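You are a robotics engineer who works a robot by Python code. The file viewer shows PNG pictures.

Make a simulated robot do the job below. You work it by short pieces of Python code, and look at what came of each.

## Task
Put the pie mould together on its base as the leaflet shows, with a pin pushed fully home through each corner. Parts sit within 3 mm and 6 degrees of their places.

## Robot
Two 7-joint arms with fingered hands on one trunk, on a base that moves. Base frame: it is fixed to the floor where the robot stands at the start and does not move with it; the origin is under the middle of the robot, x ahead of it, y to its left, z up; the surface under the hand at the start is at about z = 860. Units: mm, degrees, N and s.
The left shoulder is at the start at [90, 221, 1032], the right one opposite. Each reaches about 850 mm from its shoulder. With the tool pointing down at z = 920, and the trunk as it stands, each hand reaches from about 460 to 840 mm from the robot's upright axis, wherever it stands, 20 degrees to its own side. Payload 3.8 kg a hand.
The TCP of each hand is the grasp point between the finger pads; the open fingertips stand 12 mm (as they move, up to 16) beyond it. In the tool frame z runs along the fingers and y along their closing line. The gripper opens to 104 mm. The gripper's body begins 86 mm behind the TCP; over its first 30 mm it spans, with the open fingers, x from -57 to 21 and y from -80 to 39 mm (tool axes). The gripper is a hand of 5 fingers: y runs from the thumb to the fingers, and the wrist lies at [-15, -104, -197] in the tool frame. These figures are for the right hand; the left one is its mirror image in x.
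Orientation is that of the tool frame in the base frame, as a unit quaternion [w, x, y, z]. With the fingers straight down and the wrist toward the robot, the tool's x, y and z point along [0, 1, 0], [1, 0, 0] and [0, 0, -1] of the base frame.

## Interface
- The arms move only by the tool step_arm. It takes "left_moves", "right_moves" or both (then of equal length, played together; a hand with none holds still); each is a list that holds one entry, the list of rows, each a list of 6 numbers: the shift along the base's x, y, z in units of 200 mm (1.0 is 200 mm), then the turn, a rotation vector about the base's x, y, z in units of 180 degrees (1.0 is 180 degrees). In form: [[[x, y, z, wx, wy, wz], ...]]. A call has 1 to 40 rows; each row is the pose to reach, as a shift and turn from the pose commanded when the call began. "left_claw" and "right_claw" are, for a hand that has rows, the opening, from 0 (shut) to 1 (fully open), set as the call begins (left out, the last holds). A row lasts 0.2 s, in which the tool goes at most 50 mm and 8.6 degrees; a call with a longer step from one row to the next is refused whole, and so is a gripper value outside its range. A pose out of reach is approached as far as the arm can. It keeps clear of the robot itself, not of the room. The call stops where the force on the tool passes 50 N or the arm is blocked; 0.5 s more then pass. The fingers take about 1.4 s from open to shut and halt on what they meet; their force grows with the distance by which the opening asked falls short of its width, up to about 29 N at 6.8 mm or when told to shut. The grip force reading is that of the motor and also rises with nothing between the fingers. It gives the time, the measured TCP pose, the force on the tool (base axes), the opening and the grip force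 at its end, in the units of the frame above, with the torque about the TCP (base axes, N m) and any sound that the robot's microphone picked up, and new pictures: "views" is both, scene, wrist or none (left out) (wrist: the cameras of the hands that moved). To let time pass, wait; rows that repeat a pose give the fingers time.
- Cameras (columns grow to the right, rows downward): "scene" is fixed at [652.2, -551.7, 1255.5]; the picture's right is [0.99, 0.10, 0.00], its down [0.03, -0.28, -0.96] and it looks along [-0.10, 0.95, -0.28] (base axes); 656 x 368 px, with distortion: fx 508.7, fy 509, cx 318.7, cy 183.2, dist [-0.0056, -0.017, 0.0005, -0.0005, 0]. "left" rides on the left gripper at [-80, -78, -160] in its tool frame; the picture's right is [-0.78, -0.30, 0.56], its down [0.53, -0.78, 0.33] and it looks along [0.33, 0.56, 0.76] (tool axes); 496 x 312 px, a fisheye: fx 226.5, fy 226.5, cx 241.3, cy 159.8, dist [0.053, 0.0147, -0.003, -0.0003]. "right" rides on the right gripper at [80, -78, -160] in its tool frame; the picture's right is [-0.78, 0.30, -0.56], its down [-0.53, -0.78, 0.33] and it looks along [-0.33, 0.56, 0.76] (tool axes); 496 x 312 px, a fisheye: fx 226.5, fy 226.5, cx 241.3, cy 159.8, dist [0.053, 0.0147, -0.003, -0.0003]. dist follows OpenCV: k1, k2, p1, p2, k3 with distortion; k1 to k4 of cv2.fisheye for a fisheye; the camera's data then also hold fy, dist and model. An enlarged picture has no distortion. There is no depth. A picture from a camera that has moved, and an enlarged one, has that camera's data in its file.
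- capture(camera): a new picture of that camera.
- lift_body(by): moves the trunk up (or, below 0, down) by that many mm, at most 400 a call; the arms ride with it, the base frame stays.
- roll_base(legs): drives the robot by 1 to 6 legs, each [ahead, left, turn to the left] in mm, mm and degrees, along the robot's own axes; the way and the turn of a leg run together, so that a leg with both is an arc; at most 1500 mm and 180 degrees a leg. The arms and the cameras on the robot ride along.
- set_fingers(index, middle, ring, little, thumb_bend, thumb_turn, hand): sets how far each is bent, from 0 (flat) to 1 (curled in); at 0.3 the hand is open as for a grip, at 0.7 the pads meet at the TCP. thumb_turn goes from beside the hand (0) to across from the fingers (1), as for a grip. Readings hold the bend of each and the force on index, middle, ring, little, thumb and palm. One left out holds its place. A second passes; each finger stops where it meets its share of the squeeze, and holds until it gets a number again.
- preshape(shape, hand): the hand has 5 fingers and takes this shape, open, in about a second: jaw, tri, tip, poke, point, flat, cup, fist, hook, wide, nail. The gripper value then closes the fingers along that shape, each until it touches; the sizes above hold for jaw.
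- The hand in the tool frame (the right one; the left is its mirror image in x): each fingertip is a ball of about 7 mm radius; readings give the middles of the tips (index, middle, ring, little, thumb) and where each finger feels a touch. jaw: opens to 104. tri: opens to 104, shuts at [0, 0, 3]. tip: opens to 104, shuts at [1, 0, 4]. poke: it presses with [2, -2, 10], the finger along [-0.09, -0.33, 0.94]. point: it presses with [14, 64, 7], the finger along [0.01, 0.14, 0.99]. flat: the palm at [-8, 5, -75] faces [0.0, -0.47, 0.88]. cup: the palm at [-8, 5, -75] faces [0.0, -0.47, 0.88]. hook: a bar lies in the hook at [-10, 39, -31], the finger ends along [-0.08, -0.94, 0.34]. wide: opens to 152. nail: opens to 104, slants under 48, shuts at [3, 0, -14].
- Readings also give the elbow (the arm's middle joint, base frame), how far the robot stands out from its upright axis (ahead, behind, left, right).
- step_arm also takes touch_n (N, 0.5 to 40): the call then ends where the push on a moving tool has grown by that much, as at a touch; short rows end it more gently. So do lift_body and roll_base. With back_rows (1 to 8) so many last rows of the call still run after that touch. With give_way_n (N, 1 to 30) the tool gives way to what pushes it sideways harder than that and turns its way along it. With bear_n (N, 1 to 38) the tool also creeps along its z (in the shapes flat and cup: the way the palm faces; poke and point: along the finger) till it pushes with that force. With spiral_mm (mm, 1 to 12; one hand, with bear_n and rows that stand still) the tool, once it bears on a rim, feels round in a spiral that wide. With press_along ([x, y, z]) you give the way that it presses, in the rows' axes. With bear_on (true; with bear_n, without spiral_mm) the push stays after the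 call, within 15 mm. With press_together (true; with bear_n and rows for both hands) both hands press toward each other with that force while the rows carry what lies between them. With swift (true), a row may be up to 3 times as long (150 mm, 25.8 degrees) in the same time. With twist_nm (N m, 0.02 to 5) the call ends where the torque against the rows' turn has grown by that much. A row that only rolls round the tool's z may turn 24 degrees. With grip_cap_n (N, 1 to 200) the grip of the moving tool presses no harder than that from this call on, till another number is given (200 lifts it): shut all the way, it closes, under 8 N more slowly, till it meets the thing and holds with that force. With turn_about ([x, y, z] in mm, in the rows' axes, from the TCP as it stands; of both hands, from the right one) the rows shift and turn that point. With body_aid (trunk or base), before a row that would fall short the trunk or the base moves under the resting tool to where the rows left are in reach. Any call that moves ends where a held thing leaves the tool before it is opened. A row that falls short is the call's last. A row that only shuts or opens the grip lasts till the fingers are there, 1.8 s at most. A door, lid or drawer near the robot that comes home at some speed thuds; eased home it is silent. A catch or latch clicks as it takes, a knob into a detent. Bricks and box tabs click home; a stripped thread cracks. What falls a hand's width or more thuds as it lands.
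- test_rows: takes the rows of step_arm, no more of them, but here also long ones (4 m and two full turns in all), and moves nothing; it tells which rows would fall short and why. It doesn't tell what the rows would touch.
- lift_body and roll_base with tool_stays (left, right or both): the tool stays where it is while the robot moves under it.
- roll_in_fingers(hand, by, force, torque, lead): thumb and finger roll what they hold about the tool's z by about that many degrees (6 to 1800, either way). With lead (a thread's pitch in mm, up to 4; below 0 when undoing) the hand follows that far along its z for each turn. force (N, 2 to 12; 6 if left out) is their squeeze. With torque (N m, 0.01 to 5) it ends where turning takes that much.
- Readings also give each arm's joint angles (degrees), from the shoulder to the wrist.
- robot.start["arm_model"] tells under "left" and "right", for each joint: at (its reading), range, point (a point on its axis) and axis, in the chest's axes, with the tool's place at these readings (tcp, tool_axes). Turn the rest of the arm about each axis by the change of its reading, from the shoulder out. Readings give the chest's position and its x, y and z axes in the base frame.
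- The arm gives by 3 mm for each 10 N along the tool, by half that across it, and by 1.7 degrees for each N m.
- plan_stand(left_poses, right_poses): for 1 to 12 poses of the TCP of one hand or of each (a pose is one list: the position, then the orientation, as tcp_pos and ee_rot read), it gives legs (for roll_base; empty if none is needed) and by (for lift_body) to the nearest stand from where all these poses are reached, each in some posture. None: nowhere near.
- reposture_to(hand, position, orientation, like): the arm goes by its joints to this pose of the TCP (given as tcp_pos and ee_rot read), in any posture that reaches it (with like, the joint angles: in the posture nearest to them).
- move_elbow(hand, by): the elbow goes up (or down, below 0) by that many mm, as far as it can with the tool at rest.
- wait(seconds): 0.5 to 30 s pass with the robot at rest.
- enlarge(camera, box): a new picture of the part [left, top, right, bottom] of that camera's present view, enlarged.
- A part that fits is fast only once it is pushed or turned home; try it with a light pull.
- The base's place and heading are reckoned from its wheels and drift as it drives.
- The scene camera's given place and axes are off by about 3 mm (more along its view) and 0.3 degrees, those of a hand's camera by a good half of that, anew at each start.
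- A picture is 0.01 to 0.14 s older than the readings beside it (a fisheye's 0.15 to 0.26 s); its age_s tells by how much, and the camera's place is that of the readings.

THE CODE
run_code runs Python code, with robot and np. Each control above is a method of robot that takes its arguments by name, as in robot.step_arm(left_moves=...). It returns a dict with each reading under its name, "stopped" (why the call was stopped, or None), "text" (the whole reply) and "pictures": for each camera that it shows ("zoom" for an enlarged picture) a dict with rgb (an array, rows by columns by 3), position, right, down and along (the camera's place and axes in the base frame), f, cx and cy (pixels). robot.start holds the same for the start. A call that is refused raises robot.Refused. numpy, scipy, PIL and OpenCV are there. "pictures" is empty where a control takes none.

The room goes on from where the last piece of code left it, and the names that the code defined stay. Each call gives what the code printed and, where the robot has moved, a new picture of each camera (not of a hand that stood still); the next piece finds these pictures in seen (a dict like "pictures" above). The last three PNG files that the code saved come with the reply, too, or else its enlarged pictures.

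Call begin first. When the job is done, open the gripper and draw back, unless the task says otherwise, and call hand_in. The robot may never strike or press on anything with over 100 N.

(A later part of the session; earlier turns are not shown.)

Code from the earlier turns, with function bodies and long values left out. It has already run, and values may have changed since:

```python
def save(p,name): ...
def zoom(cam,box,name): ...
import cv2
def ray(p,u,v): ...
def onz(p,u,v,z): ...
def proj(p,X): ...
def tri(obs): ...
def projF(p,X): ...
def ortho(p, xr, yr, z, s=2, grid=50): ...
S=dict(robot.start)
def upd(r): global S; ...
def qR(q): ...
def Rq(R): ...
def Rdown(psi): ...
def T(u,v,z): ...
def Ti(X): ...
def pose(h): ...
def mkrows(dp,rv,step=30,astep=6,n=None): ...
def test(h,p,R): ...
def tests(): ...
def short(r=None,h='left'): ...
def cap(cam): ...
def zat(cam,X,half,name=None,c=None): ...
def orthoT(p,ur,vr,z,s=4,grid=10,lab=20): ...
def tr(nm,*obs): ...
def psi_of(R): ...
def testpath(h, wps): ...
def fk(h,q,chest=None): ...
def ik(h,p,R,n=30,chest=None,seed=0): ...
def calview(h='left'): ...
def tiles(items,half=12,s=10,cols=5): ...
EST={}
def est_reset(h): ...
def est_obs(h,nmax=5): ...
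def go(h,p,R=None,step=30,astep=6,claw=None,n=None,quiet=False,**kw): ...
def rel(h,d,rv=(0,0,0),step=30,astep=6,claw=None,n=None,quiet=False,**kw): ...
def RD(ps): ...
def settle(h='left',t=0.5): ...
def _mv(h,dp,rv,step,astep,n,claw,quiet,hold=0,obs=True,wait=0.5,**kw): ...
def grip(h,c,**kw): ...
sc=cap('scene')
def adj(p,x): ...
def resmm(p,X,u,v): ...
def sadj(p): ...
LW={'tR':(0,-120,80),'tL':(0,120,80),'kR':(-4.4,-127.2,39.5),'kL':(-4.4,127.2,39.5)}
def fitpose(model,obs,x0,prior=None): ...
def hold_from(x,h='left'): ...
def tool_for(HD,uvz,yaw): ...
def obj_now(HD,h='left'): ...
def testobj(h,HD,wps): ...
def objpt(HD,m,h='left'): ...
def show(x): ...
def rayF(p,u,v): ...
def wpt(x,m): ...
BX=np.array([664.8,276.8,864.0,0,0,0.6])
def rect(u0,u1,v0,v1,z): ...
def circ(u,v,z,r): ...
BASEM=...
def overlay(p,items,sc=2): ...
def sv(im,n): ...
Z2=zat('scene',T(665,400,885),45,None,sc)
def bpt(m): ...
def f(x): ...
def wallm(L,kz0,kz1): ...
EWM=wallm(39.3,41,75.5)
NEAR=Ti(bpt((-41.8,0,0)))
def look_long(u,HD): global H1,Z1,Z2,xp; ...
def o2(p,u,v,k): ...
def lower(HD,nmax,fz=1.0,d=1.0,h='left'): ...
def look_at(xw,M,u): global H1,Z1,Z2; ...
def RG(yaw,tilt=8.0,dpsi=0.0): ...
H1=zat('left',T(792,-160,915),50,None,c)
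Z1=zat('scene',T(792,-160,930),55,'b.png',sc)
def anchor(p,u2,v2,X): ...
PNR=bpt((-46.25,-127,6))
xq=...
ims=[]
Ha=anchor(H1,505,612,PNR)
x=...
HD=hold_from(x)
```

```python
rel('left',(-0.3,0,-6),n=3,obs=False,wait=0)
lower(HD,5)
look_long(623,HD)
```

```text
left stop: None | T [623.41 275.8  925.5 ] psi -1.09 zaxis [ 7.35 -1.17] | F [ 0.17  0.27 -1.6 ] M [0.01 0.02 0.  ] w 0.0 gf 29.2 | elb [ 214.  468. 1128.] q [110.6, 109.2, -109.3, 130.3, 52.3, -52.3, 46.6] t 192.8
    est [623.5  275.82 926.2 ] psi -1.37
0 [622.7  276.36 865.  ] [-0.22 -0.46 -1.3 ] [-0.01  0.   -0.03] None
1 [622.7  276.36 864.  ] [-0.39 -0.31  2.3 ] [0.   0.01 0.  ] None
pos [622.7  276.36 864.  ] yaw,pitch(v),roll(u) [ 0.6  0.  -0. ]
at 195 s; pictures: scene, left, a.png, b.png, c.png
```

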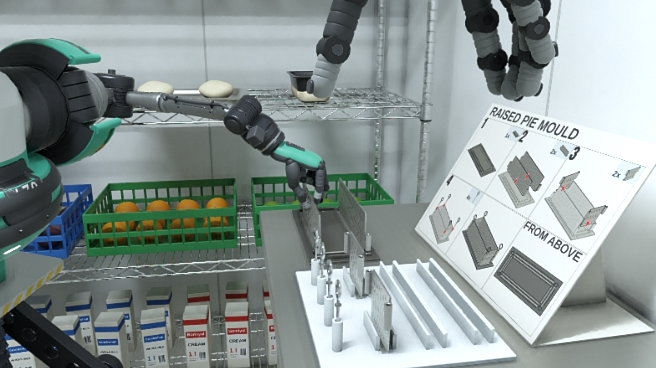

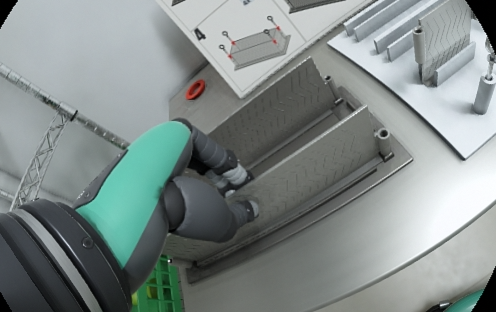

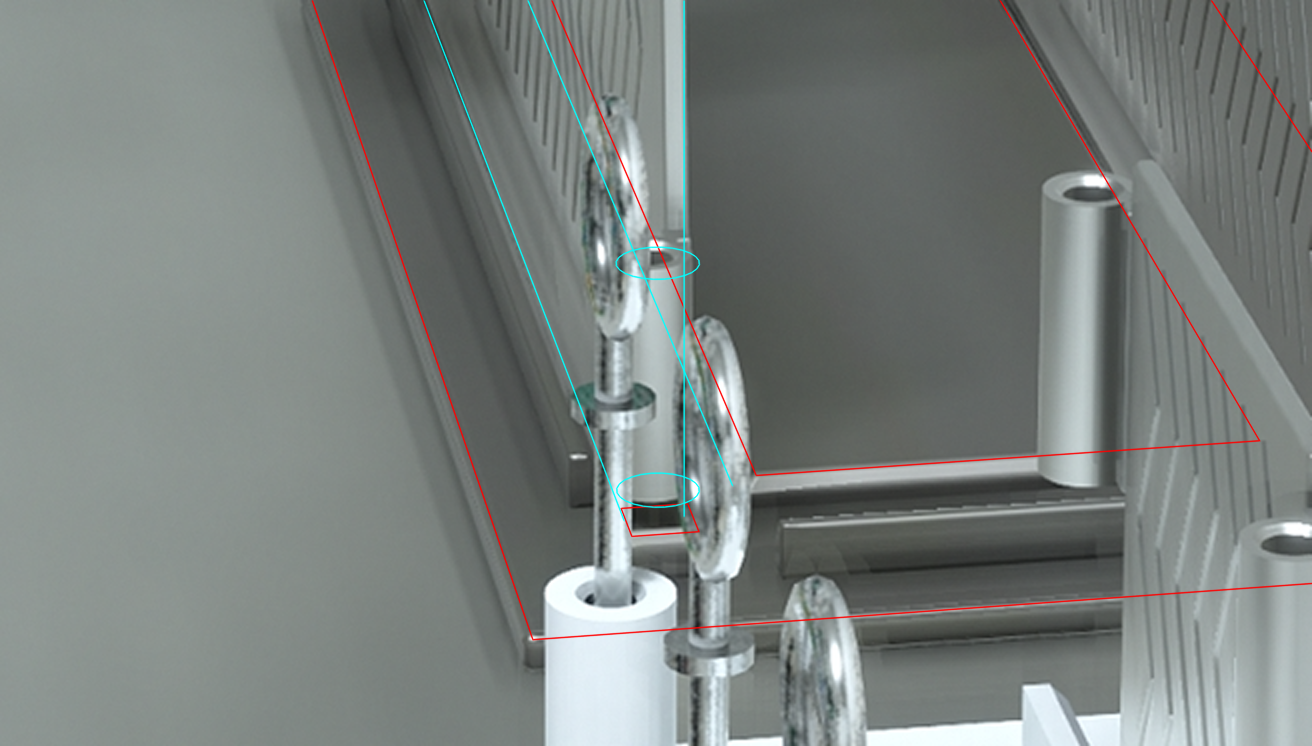

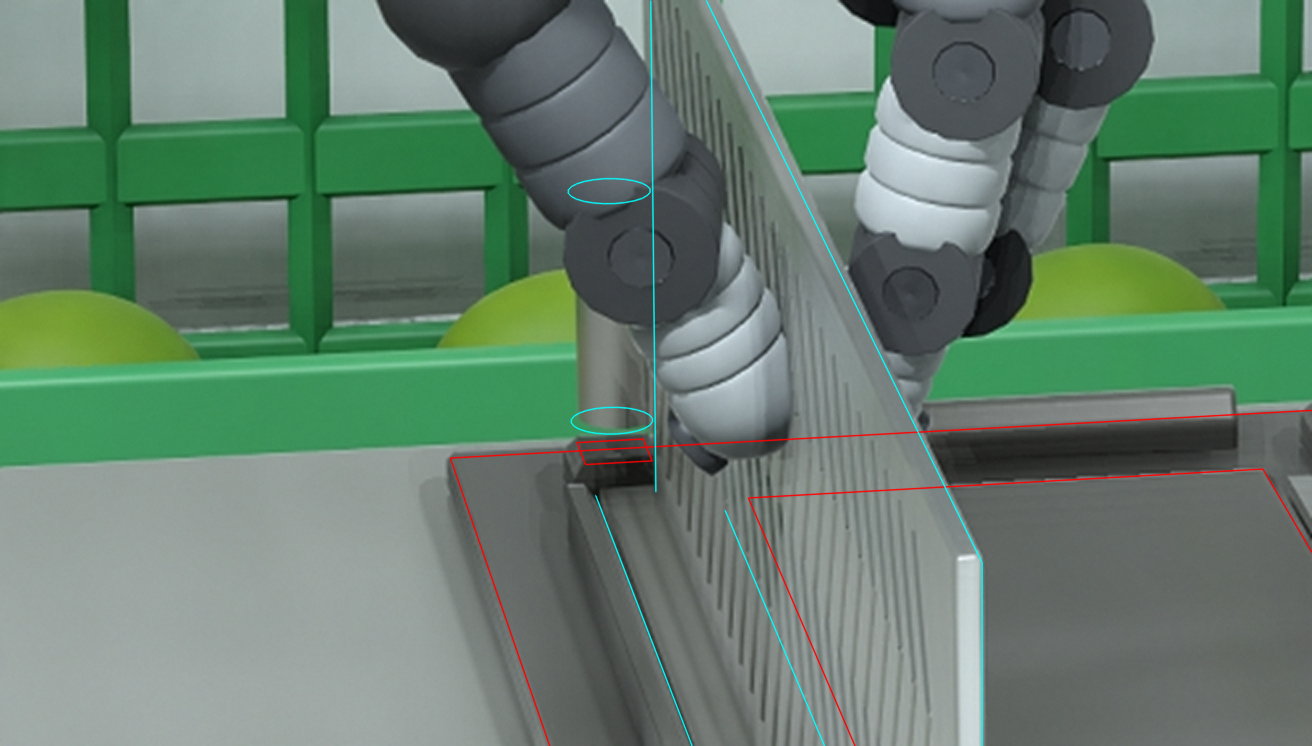

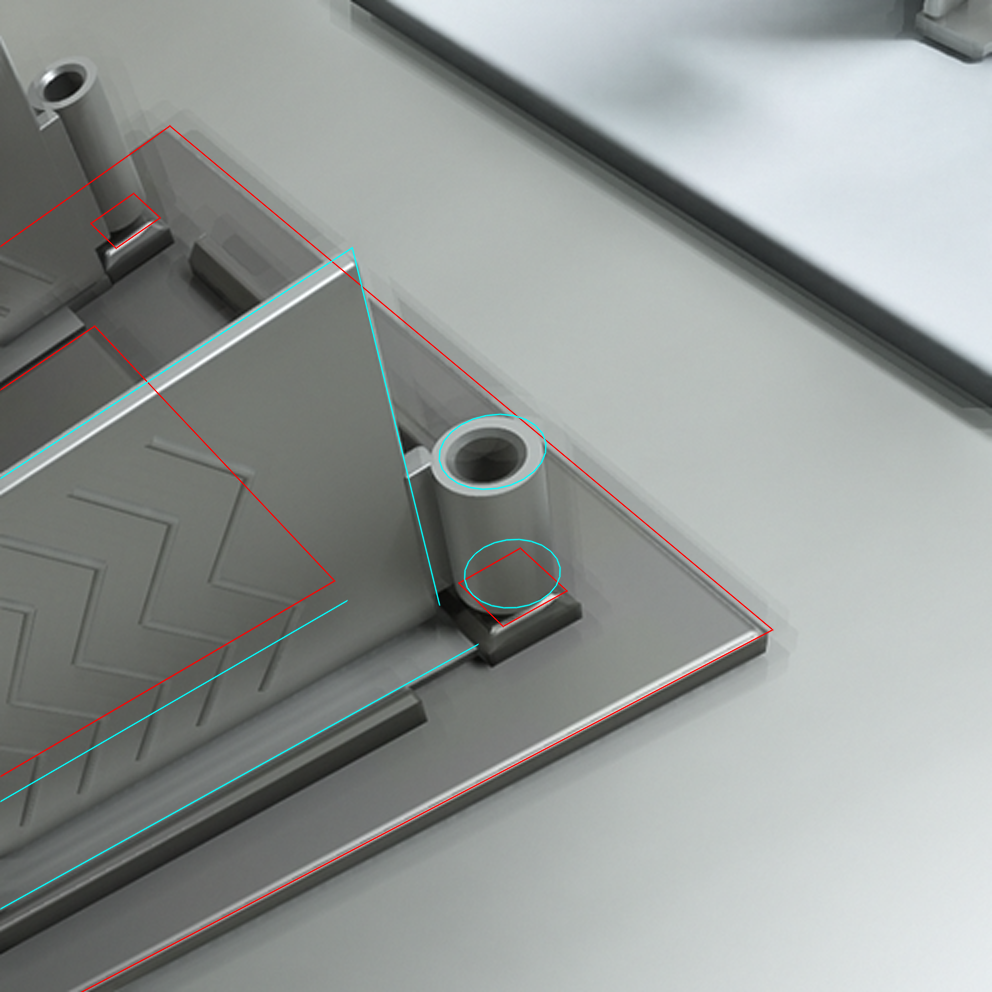

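```python
rel('left',(1.0,0,0),n=1,obs=False)
grip('left',0.08)
grip('left',0.3)
rel('left',(0,0,50),step=8)
go('left',T(740,230,1010),RD(0),step=15)
c=cap('left')
KN={'FR':Ti(bpt((46.25,-127,39.8))),'NR':Ti(bpt((-46.25,-127,39.8))),'FL':Ti(bpt((46.25,127,39.8))),'NL':Ti(bpt((-46.25,127,39.8)))}
V1=zat('left',T(665,150,890),55,'a.png',c)
go('left',T(745,400,1040),RD(0),step=15)
c=cap('left'); V2=zat('left',T(665,403,890),55,'b.png',c)
sv(tiles([('FR',V1,KN['FR']),('NR',V1,KN['NR']),('FL',V2,KN['FL']),('NL',V2,KN['NL']),('plat FR',V1,Ti(bpt((31.8,-112.3,4.3)))),('plat NR',V1,Ti(bpt((-31.8,-112.3,4.3)))),('plat FL',V2,Ti(bpt((31.8,112.3,4.3)))),('plat NL',V2,Ti(bpt((-31.8,112.3,4.3))))],cols=4),'c.png')
```

```text
left stop: None | T [625.2  275.13 925.3 ] psi -1.09 zaxis [ 7.26 -1.24] | F [0.08 0.7  0.4 ] M [-0.02  0.01 -0.01] w 0.0 gf 28.5 | elb [ 213.  471. 1129.] q [110.4, 108.8, -109.5, 130.1, 52.0, -52.1, 47.0] t 196.2
    est [624.5  275.82 924.2 ] psi -1.37
left stop: None | T [624.79 275.13 922.4 ] psi -1.25 zaxis [ 7.35 -1.18] | F [ 0.6  -0.47  0.9 ] M [-0.01 -0.01  0.02] w 8.8 gf 0.0 | elb [ 217.  467. 1127.] q [110.3, 108.8, -109.7, 130.1, 51.8, -51.9, 47.2] t 198.1
    est [624.5  275.82 924.2 ] psi -1.37
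    tips [[-8.7, 11.0, 3.8], [9.3, 11.0, 2.6], [24.8, -7.0, -56.2], [36.4, -7.8, -63.0], [0.5, -11.7, 2.8]] ff [0.0, 0.0, 0.1, 0.0, 0.0, 0.0]
left stop: None | T [624.79 275.13 922.4 ] psi -1.25 zaxis [ 7.35 -1.18] | F [0.  0.  0.5] M [ 0.01 -0.   -0.02] w 31.5 gf 0.2 | elb [ 217.  467. 1127.] q [110.3, 108.8, -109.7, 130.1, 51.8, -51.9, 47.2] t 199.4
    est [624.5  275.82 924.2 ] psi -1.37
    tips [[-8.0, 23.0, 3.7], [9.8, 23.5, 3.0], [25.7, -7.2, -54.3], [36.0, -8.8, -60.7], [0.8, -23.1, 3.2]] ff [0.1, 0.1, 0.0, 0.0, 0.0, 0.0]
left stop: None | T [623.8 275.7 972.3] psi -1.25 zaxis [ 7.35 -1.18] | F [-0.27  0.17  1.  ] M [ 0.01  0.04 -0.01] w 31.5 gf 0.1 | elb [ 216.  468. 1131.] q [112.1, 109.1, -101.7, 130.9, 60.1, -58.7, 42.7] t 201.7
    est [624.36 275.8  973.82] psi -1.34
left stop: None | T [ 738.87  229.41 1010.3 ] psi -0.12 zaxis [-0.02 -0.16] | F [0.15 0.17 0.  ] M [-0.03 -0.04  0.06] w 31.5 gf 0.0 | elb [ 360.  423. 1175.] q [111.7, 77.9, -97.8, 101.7, 70.4, -66.5, 42.1] t 204.5
    est [ 739.77  229.88 1010.06] psi -0.02
left stop: None | T [ 744.59  401.66 1040.1 ] psi -0.12 zaxis [-0.02 -0.16] | F [ 0.17 -0.15 -0.3 ] M [0.01 0.02 0.01] w 31.5 gf 0.1 | elb [ 320.  446. 1166.] q [110.7, 87.1, -90.7, 83.2, 82.5, -66.1, 11.3] t 207.9
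    est [ 744.92  400.33 1040.02] psi -0.02
at 208 s; pictures: scene, left, a.png, b.png, c.png
```

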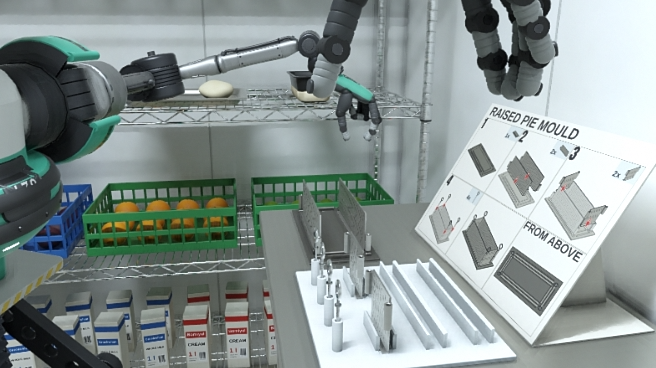

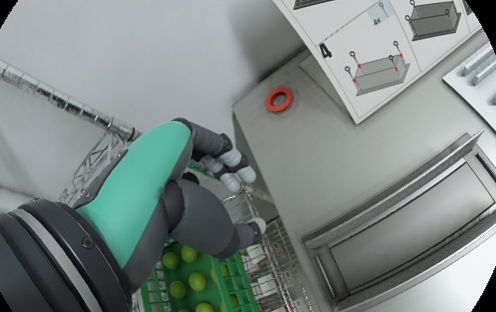

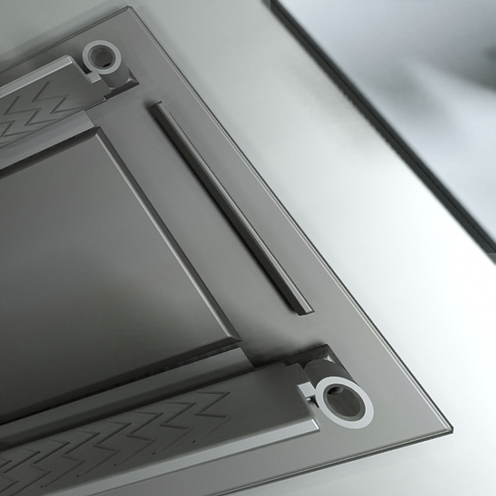

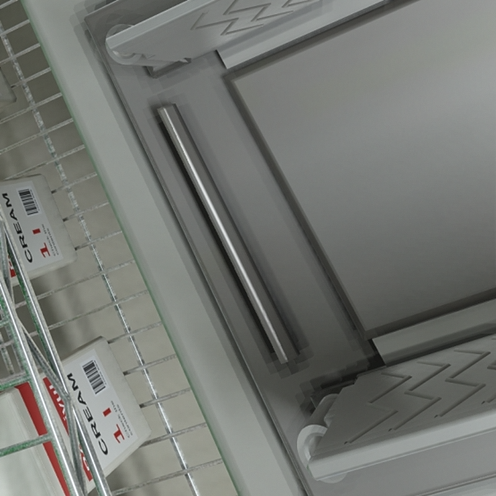

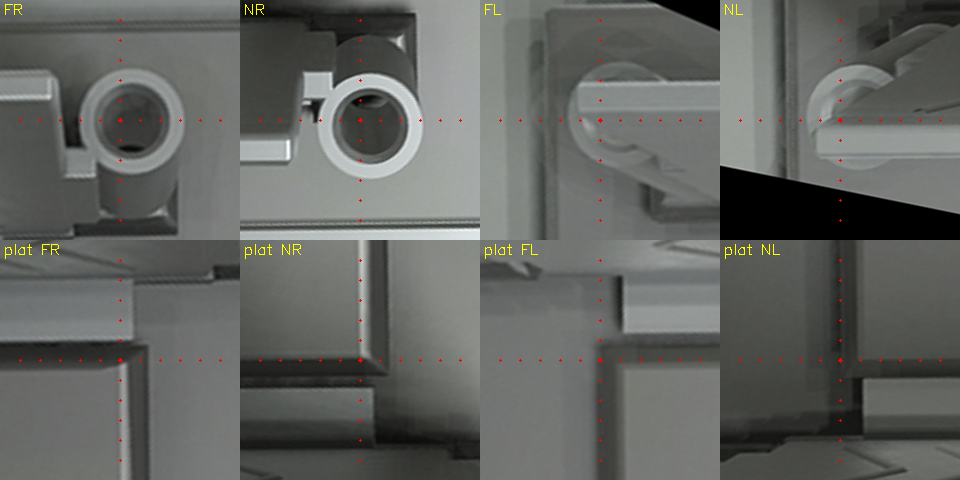

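```python
go('left',T(700,150,1030),RG(0),step=20,claw=0.22)
go('left',T(661.5,27,1010),RG(0),step=15)
p0,R0,_=EST['left']
def tp(wps):
    p0,R0,_=EST['left']; y0=psi_of(R0)
    rows=[[*map(float,(T(u,v,z)-p0)/200),0,0,float((a-y0)/180)] for u,v,z,a in wps]
    return robot.test_rows(left_moves=[rows])['text'].split('\n')[0]
print(tp([(661,27,928,0),(661,27,1030,0),(668,113,1030,-45),(668,113,1030,-90),(668,113,922,-90),(668,113,1000,-90),(668,113,1000,0),(668,113,1000,90),(668,113,922,90),(668,113,1030,90),(664,400,1030,90),(664,400,925,90)]))
go('left',T(661.5,27,975),RG(0),step=8)
c=cap('left'); xw=np.array([661,27.4,866,0,0,0.3])
H1=zat('left',T(661,10,915),65,None,c); Z1=zat('scene',T(640,27,945),55,None,sc)
sv(overlay(H1,[(xw,EWM,(0,255,255))]),'a.png'); sv(overlay(sadj(Z1),[(xw,EWM,(0,255,255))]),'b.png')
sv(orthoT(V1,(600,740),(80,170),862,s=5),'c.png')
```

```text
left stop: None | T [ 701.08  147.56 1029.2 ] psi 0.25 zaxis [ 7.73 -0.07] | F [-0.83 -0.82  0.  ] M [ 0.01 -0.01 -0.03] w 23.8 gf 0.0 | elb [ 368.  420. 1171.] q [102.9, 76.3, -87.5, 118.3, 56.8, -72.3, 60.9] t 212.1
    est [ 700.22  149.51 1029.84] psi 0.05
left stop: None | T [ 662.21   26.44 1010.5 ] psi 0.25 zaxis [ 7.82 -0.  ] | F [-0.56 -0.17  0.3 ] M [-0.02  0.03  0.  ] w 23.8 gf 0.1 | elb [ 437.  353. 1175.] q [101.8, 58.0, -89.2, 121.7, 50.6, -83.7, 79.8] t 214.9
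    est [ 661.64   26.89 1010.1 ] psi 0.05
every row is in reach
left stop: None | T [661.89  27.97 975.3 ] psi 0.25 zaxis [ 7.73 -0.07] | F [0.17 0.27 0.4 ] M [-0.   -0.05 -0.03] w 23.8 gf 0.1 | elb [ 437.  357. 1159.] q [97.9, 58.4, -91.1, 122.2, 45.7, -81.3, 82.2] t 216.9
    est [661.58  27.19 975.06] psi 0.05
at 217 s; pictures: scene, left, a.png, b.png, c.png
```

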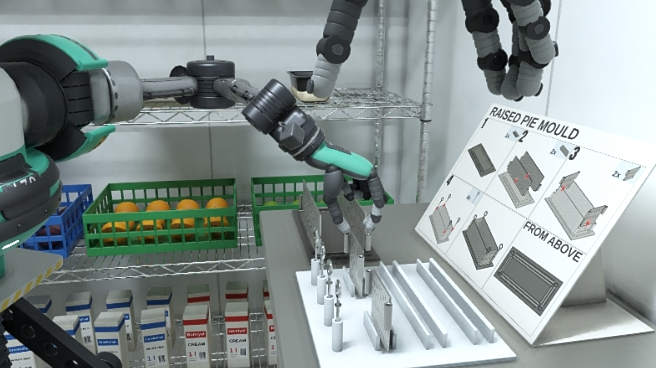

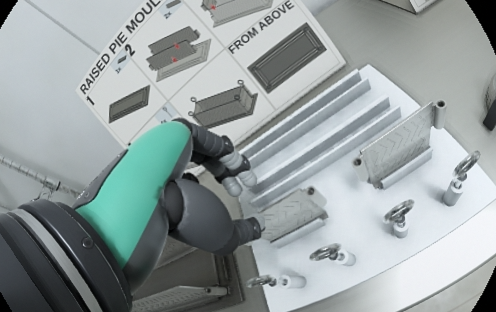

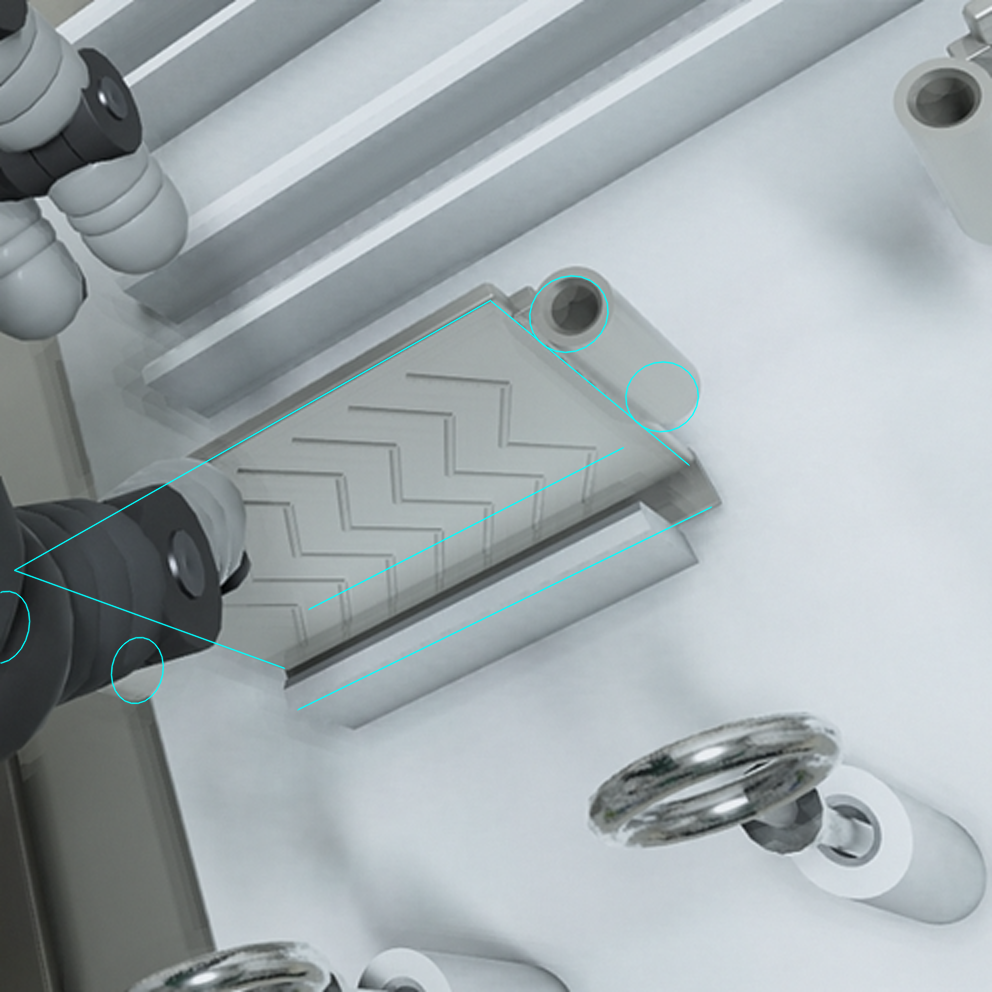

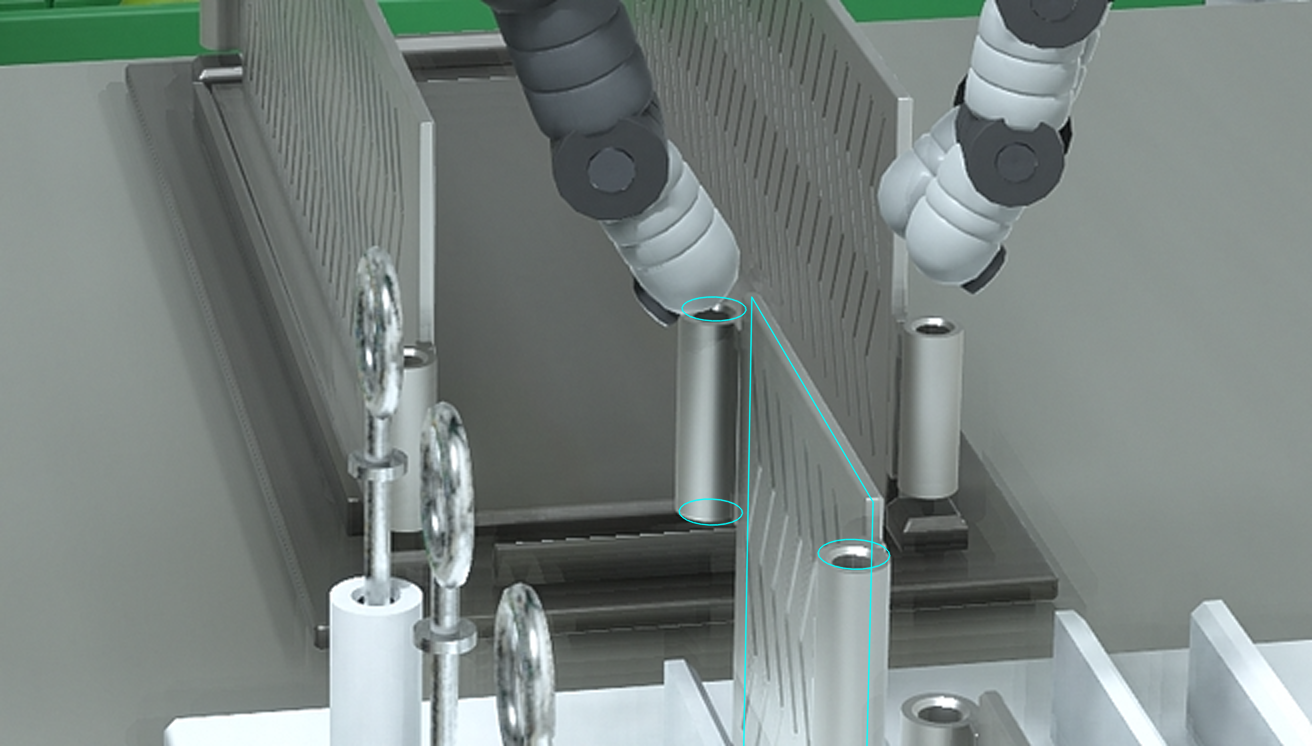

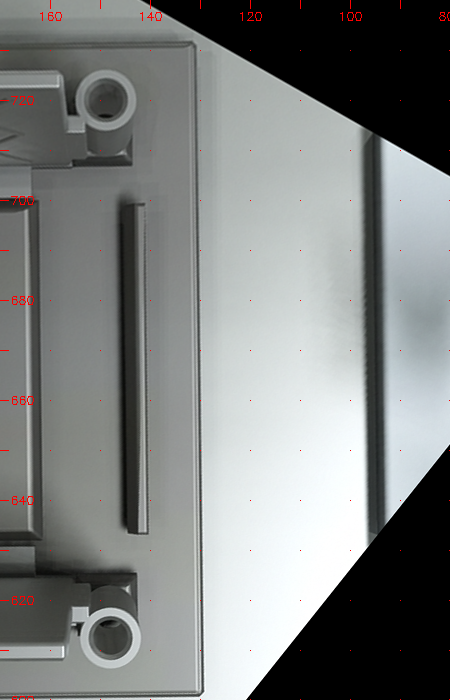

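```python
go('left',T(661.8,27,950),RG(0),step=8,touch_n=3)
go('left',T(661.8,27,928),RG(0),step=8,touch_n=3)
Z1=zat('scene',T(640,27,945),55,'a.png',sc)
grip('left',0.12)
grip('left',0.0)
rel('left',(0,0,6),step=3)
rel('left',(0,0,26),step=4)
Z1=zat('scene',T(661,27,935),60,'b.png',sc)
```

```text
left stop: None | T [662.51  26.77 949.5 ] psi 0.09 zaxis [ 8.14 -0.05] | F [ 0.79 -0.93  0.2 ] M [0.   0.01 0.02] w 23.8 gf 0.0 | elb [ 433.  356. 1153.] q [95.9, 58.3, -93.7, 122.1, 41.8, -79.1, 84.6] t 218.9
    est [661.94  26.95 949.9 ] psi 0.02
left stop: None | T [662.17  26.66 929.1 ] psi 0.09 zaxis [ 8.14 -0.05] | F [-0.56 -0.17 -0.1 ] M [-0.02 -0.03 -0.02] w 23.8 gf 0.0 | elb [ 433.  357. 1146.] q [93.4, 58.1, -94.8, 121.6, 38.6, -77.6, 86.1] t 220.8
    est [661.87  26.93 928.22] psi 0.02
left stop: None | T [662.17  26.66 929.2 ] psi 0.09 zaxis [ 8.14 -0.05] | F [ 0.51  0.38 -0.1 ] M [-0.03  0.04 -0.01] w 12.4 gf 0.0 | elb [ 433.  357. 1146.] q [93.4, 58.1, -94.8, 121.6, 38.6, -77.6, 86.1] t 222.4
    est [661.87  26.93 928.22] psi 0.02
    tips [[-8.5, 13.7, 4.6], [8.7, 12.8, 4.3], [24.8, -7.2, -56.0], [36.2, -8.5, -62.4], [0.6, -13.7, 3.6]] ff [0.1, 0.1, 0.0, 0.1, 0.1, 0.0]
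left stop: None | T [662.17  26.66 929.  ] psi 0.09 zaxis [ 8.14 -0.05] | F [-0.73 -0.02 -0.4 ] M [-0.02  0.01  0.01] w 0.0 gf 28.9 | elb [ 434.  357. 1145.] q [93.4, 58.1, -94.9, 121.6, 38.6, -77.6, 86.1] t 224.3
    est [661.87  26.93 928.22] psi 0.02
    tips [[-8.2, 6.5, 4.6], [10.7, 5.9, 2.7], [25.2, -5.4, -64.3], [36.4, -5.9, -69.0], [-0.1, -5.8, 1.9]] ff [13.6, 13.2, 0.0, 0.0, 26.9, 0.1]
left stop: None | T [661.32  27.39 933.7 ] psi 0.09 zaxis [ 8.14 -0.05] | F [-0.1  -0.39 -1.1 ] M [ 0.01 -0.01  0.02] w 0.0 gf 29.3 | elb [ 434.  357. 1151.] q [93.8, 58.2, -94.3, 121.9, 39.4, -78.2, 85.7] t 225.7
    est [661.76  27.02 934.12] psi 0.03
left stop: None | T [663.09  27.04 960.2 ] psi 0.09 zaxis [ 8.21 -0.14] | F [ 0.42  0.82 -0.6 ] M [0.   0.   0.04] w 0.0 gf 29.3 | elb [ 435.  355. 1157.] q [95.8, 58.4, -91.8, 122.2, 42.9, -80.2, 83.4] t 228.0
    est [662.03  27.03 960.13] psi 0.04
at 228 s; pictures: scene, left, a.png, b.png
```

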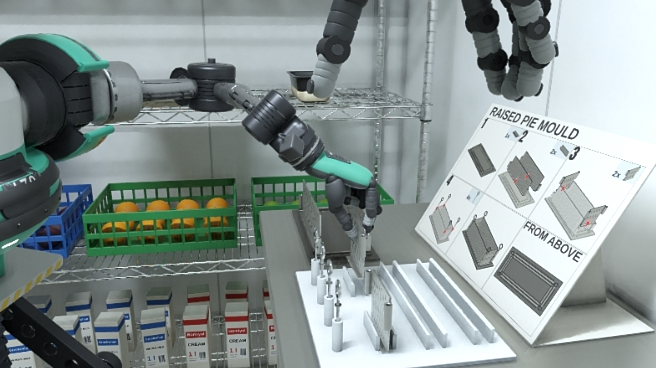

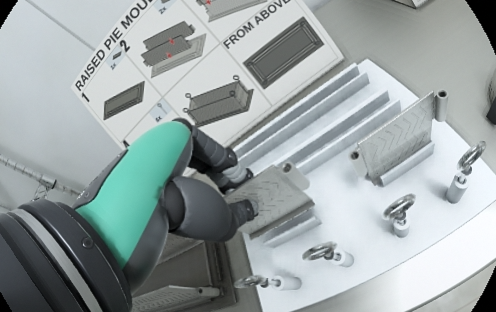

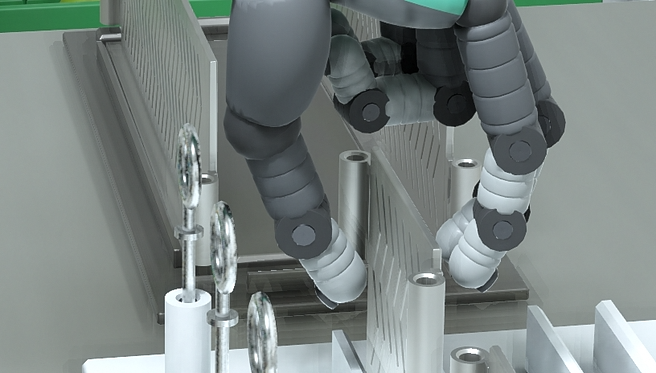

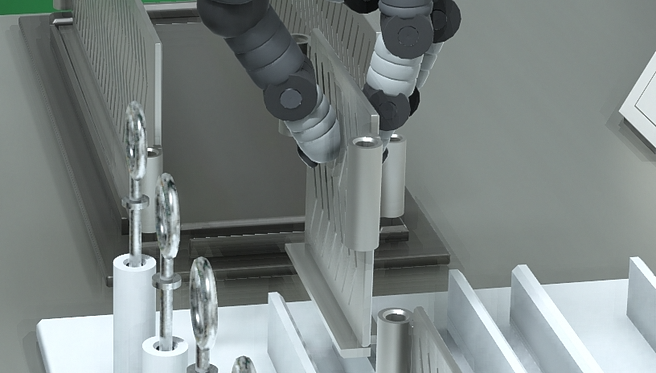

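```python
EW={'tR':(0,-39.3,80),'tL':(0,39.3,80),'kR':(-4.4,-46.25,75.5),'kL':(-4.4,46.25,75.5),'foR':(-7.4,-39.5,3),'foL':(-7.4,39.5,3),'bR':(0,-39.3,3),'bL':(0,39.3,3)}
rel('left',(0,0,30),step=8)
HD=hold_from(np.array([661.5,27.2,928,0,0,0]))
xp=obj_now(HD); c=cap('left')
H1=zat('left',T(661,10,xp[2]+50),60,None,c); Z1=zat('scene',T(661,27,xp[2]+40),60,None,sc)
sv(overlay(H1,[(xp,EWM,(0,255,255))]),'a.png'); sv(overlay(sadj(Z1),[(xp,EWM,(0,255,255))]),'b.png')
```

```text
left stop: None | T [660.81  27.42 990.9 ] psi 0.09 zaxis [ 8.14 -0.05] | F [ 0.24 -0.68 -0.6 ] M [ 0.02 -0.04 -0.01] w 0.0 gf 28.7 | elb [ 435.  360. 1163.] q [99.9, 58.6, -90.7, 122.5, 47.4, -82.2, 81.6] t 229.7
    est [661.79  27.1  990.29] psi 0.05
at 230 s; pictures: scene, left, a.png, b.png
```

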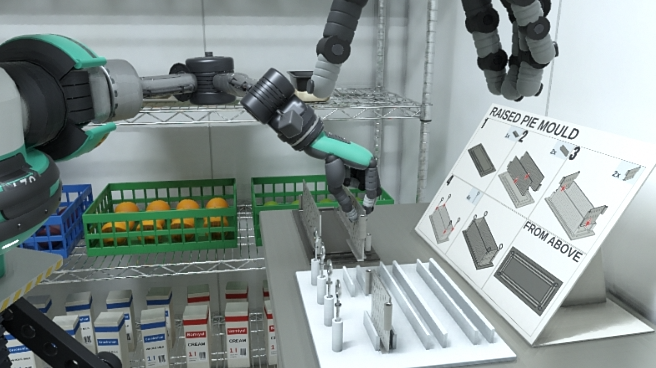

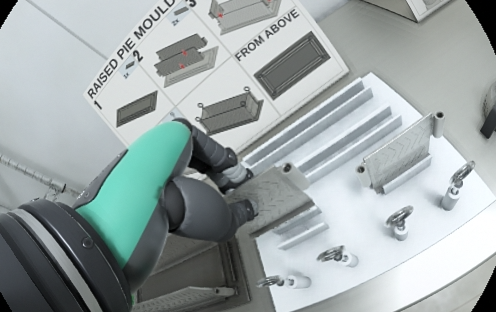

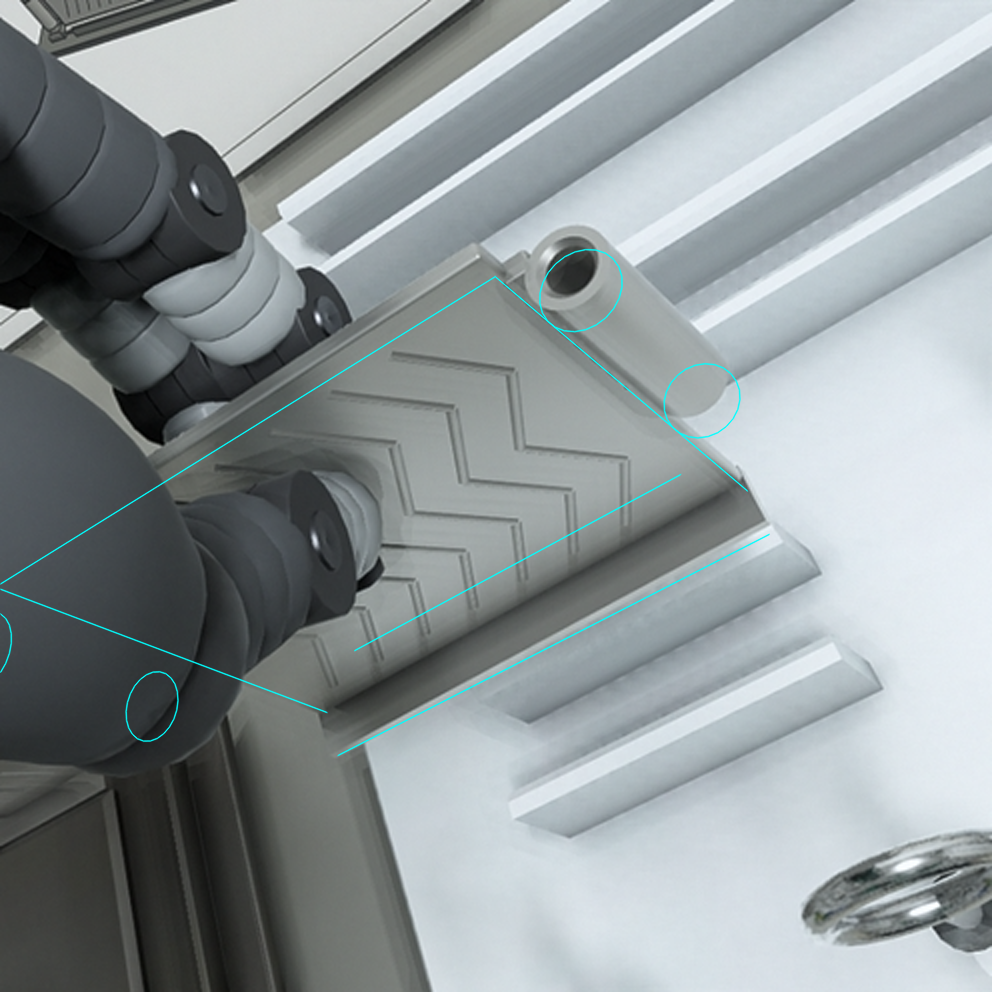

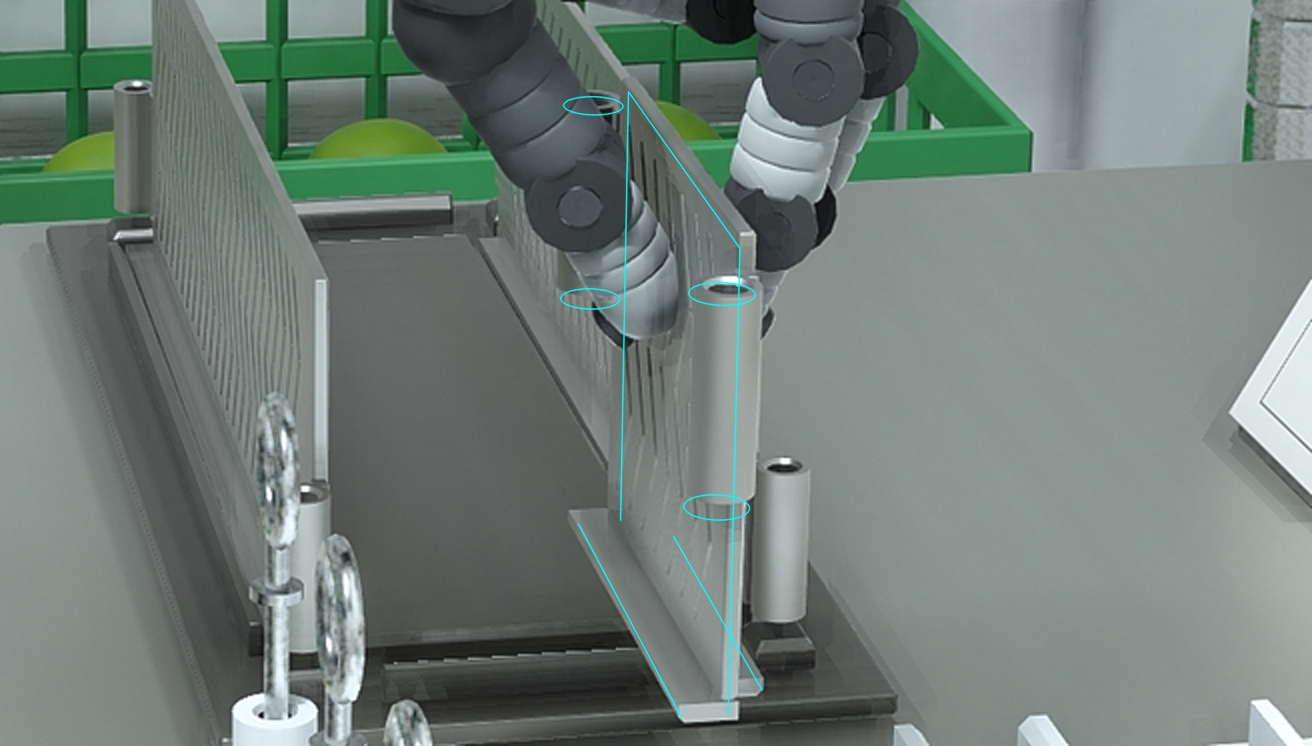

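```python
EW.update({'tR':(0,-39.5,81),'tL':(0,39.5,81),'fiR':(7.4,-31.5,3),'fiL':(7.4,31.5,3)})
x=fitpose(EW,[o2(H1,476,247,'tR'),o2(H1,571,267,'kR'),o2(H1,768,524,'foR'),o2(H1,331,757,'foL'),o2(Z1,748,233,'tR'),o2(Z1,624,80,'tL'),o2(Z1,728,287,'kR'),o2(Z1,680,707,'foR'),o2(Z1,569,512,'foL')],xp); show(x)
HD=hold_from(x)
go('left',*tool_for(HD,(665,30,972),0),step=10)
go('left',*tool_for(HD,(680,100,972),-45),step=12,astep=5)
go('left',*tool_for(HD,(668,113.5,965),-89.4),step=12,astep=5)
go('left',*tool_for(HD,(668,113.5,890),-89.4),step=8)
def look_end(HD,M=None):
    global H1,Z1,xp
    xp=obj_now(HD); c=cap('left')
    H1=zat('left',wpt(xp,(0,-15,40)),60,None,c); Z1=zat('scene',wpt(xp,(0,0,35)),55,None,sc)
    it=[(BX,BASEM,(255,0,0)),(xp,EWM,(0,255,255))]
    sv(overlay(H1,it),'a.png'); sv(overlay(sadj(Z1),it),'b.png'); show(xp)
EWM=[[(0,-39.5,3),(0,-39.5,81),(0,39.5,81),(0,39.5,3)],[(-7.4,-39.5,3),(-7.4,39.5,3)],[(7.4,-31.5,3),(7.4,31.5,3)]]
for s_ in(-1,1): EWM+=circ(-4.4,s_*46.25,75.5,5.3)+circ(-4.4,s_*46.25,41.5,5.3)
look_end(HD)
```

```text
pose [660.89  26.88 929.86   0.1    0.79   1.22] res [[0.9, 0.8], [-0.0, 0.5], [-0.1, 0.3], [0.5, 0.5], [0.2, -0.2], [0.4, -0.8], [0.5, -0.7], [0.7, 0.2], [0.2, 0.2]]
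pos [660.89  26.88 929.86] yaw,pitch(v),roll(u) [1.22 0.79 0.09]
left stop: None | T [ 665.16   30.63 1031.1 ] psi -1.38 zaxis [ 8.68 -0.31] | F [-0.29  0.08 -1.  ] M [-0.02  0.01  0.02] w 0.0 gf 29.0 | elb [ 432.  361. 1181.] q [102.9, 59.2, -86.9, 121.7, 52.4, -83.6, 76.5] t 231.6
    est [ 665.09   30.38 1032.17] psi -1.20
left stop: None | T [ 679.28  100.42 1031.9 ] psi -46.26 zaxis [ 5.8 -6.4] | F [-0.27  0.17 -1.1 ] M [-0.06  0.02 -0.02] w 0.0 gf 29.1 | elb [ 355.  426. 1167.] q [99.2, 78.8, -83.6, 111.7, 92.3, -51.8, 1.6] t 234.4
    est [ 680.07  100.22 1032.33] psi -46.18
left stop: None | T [ 667.74  113.32 1025.9 ] psi -90.56 zaxis [-0.15 -8.96] | F [ 0.46 -0.63 -0.5 ] M [0.01 0.01 0.02] w 0.0 gf 28.9 | elb [ 399.  396. 1163.] q [97.1, 69.7, -82.2, 88.1, 129.2, -73.2, -61.1] t 237.1
    est [ 668.2   113.41 1025.53] psi -90.55
left stop: None | T [667.46 113.81 951.3 ] psi -90.56 zaxis [-0.15 -8.96] | F [ 0.19 -0.05 -1.  ] M [-0.01  0.02 -0.02] w 0.0 gf 28.7 | elb [ 394.  402. 1142.] q [88.3, 70.1, -83.3, 88.6, 128.8, -66.1, -67.7] t 240.0
    est [668.14 113.51 950.61] psi -90.55
pos [667.84 113.55 890.17] yaw,pitch(v),roll(u) [-89.4   -0.02  -0.02]
at 240 s; pictures: scene, left, a.png, b.png
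```

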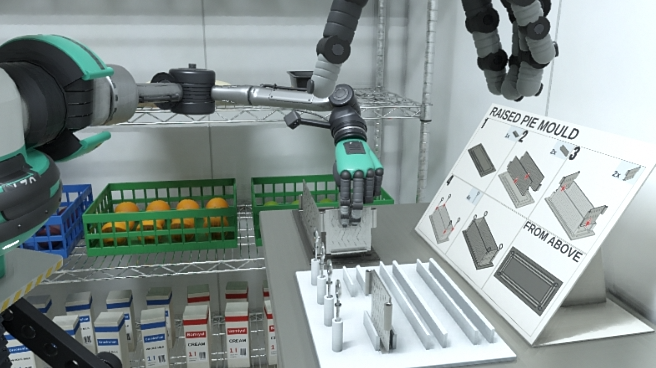

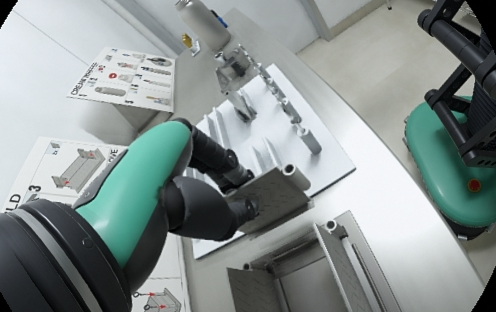

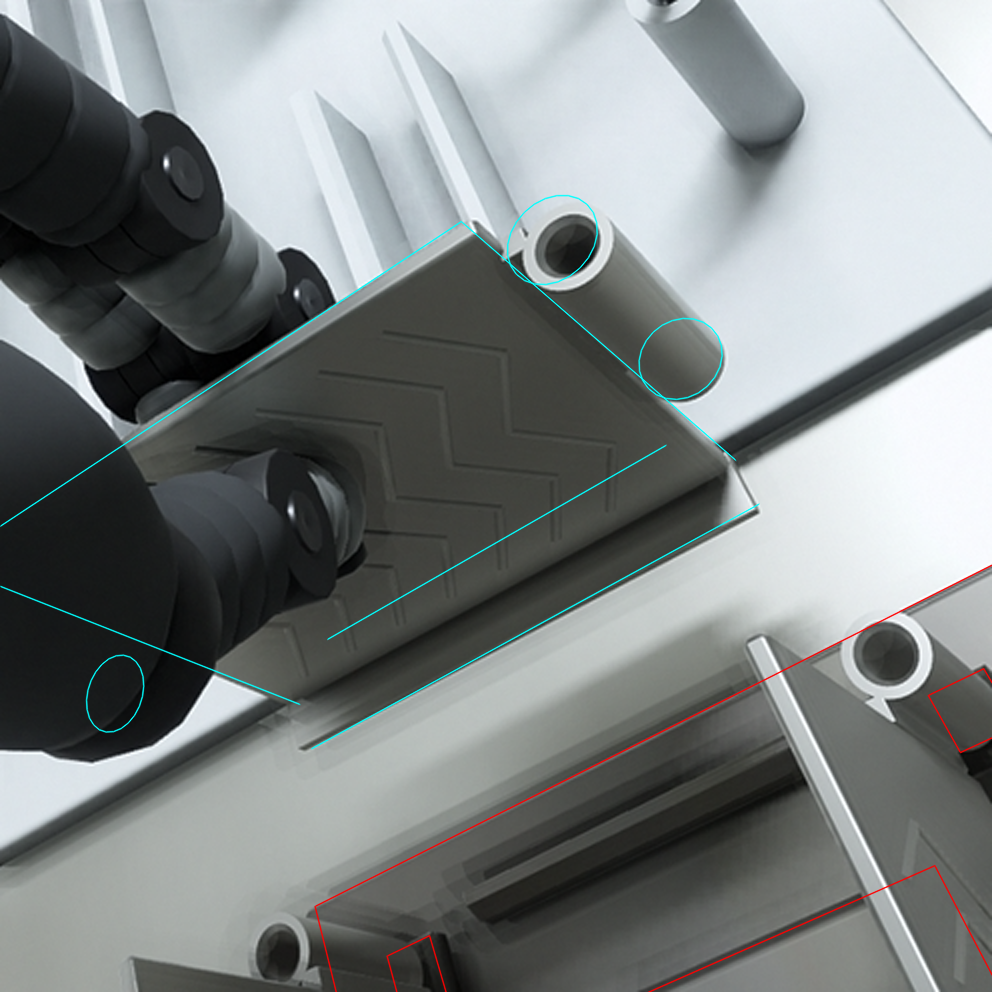

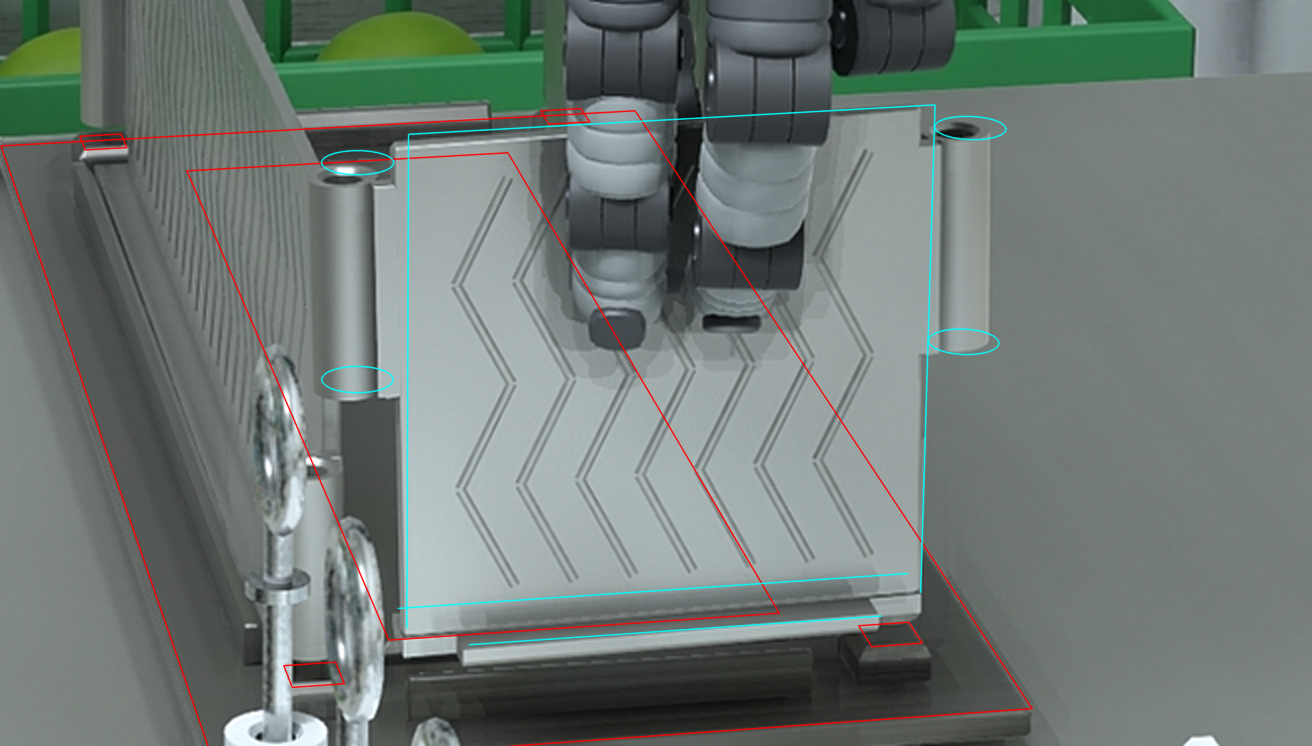

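```python
x=fitpose(EW,[o2(Z1,393,144,'tR'),o2(Z1,920,108,'tL'),o2(Z1,345,176,'kR'),o2(Z1,958,130,'kL'),o2(Z1,462,652,'fiR'),o2(Z1,879,617,'fiL'),o2(H1,476,226,'tR'),o2(H1,568,245,'kR'),o2(H1,758,511,'foR'),o2(H1,302,748,'foL')],xp); show(x)
HD=hold_from(x)
go('left',*tool_for(HD,(668,113.5,878),-89.4),step=4,astep=1)
go('left',*tool_for(HD,(668,113.5,864),-89.4),step=4,astep=1)
lower(HD,8,fz=1.2)
look_end(HD)
```

```text
pose [668.03 113.6  889.44   1.13  -1.01 -90.2 ] res [[0.4, 0.1], [0.6, -0.4], [0.2, -0.4], [0.5, -0.4], [0.9, 0.0], [0.4, -0.0], [0.8, -0.4], [0.5, -0.3], [0.8, 0.1], [1.0, -0.4]]
pos [668.03 113.6  889.44] yaw,pitch(v),roll(u) [-90.2   -1.36   0.07]
left stop: None | T [670.27 113.49 939.8 ] psi -89.76 zaxis [-1.24 -8.94] | F [-0.44 -0.51 -0.1 ] M [-0.01  0.01  0.  ] w 0.0 gf 29.0 | elb [ 396.  398. 1140.] q [87.1, 69.2, -83.5, 87.2, 128.9, -65.7, -67.9] t 241.6
    est [669.71 113.51 939.28] psi -89.59
left stop: None | T [668.51 112.71 923.6 ] psi -89.88 zaxis [-1.25 -8.94] | F [ 0.63 -0.37 -1.3 ] M [-0.   -0.04  0.01] w 0.0 gf 28.8 | elb [ 397.  394. 1138.] q [85.4, 68.9, -83.6, 87.0, 128.9, -64.3, -69.1] t 243.4
    est [669.36 113.35 924.84] psi -89.61
0 [667.84 113.35 862.69] [ 0.29 -0.49 -1.6 ] [0.   0.01 0.01] None
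1 [667.84 113.35 861.69] [-0.68 -0.24 -1.2 ] [-0.02 -0.03  0.01] None
2 [667.84 113.35 860.69] [ 0.12 -0.34 -0.7 ] [-0.03  0.02 -0.03] None
3 [667.84 113.35 859.69] [ 0.46  0.19 -0.5 ] [-0.01  0.    0.  ] None
4 [667.84 113.35 858.69] [-0.58  0.15 -0.7 ] [-0.01 -0.02 -0.03] None
5 [667.84 113.35 857.69] [-0.68  0.18  1.5 ] [-0.01 -0.02 -0.02] None
pos [667.84 113.35 857.69] yaw,pitch(v),roll(u) [-89.46  -0.05   0.01]
at 249 s; pictures: scene, left, a.png, b.png
```

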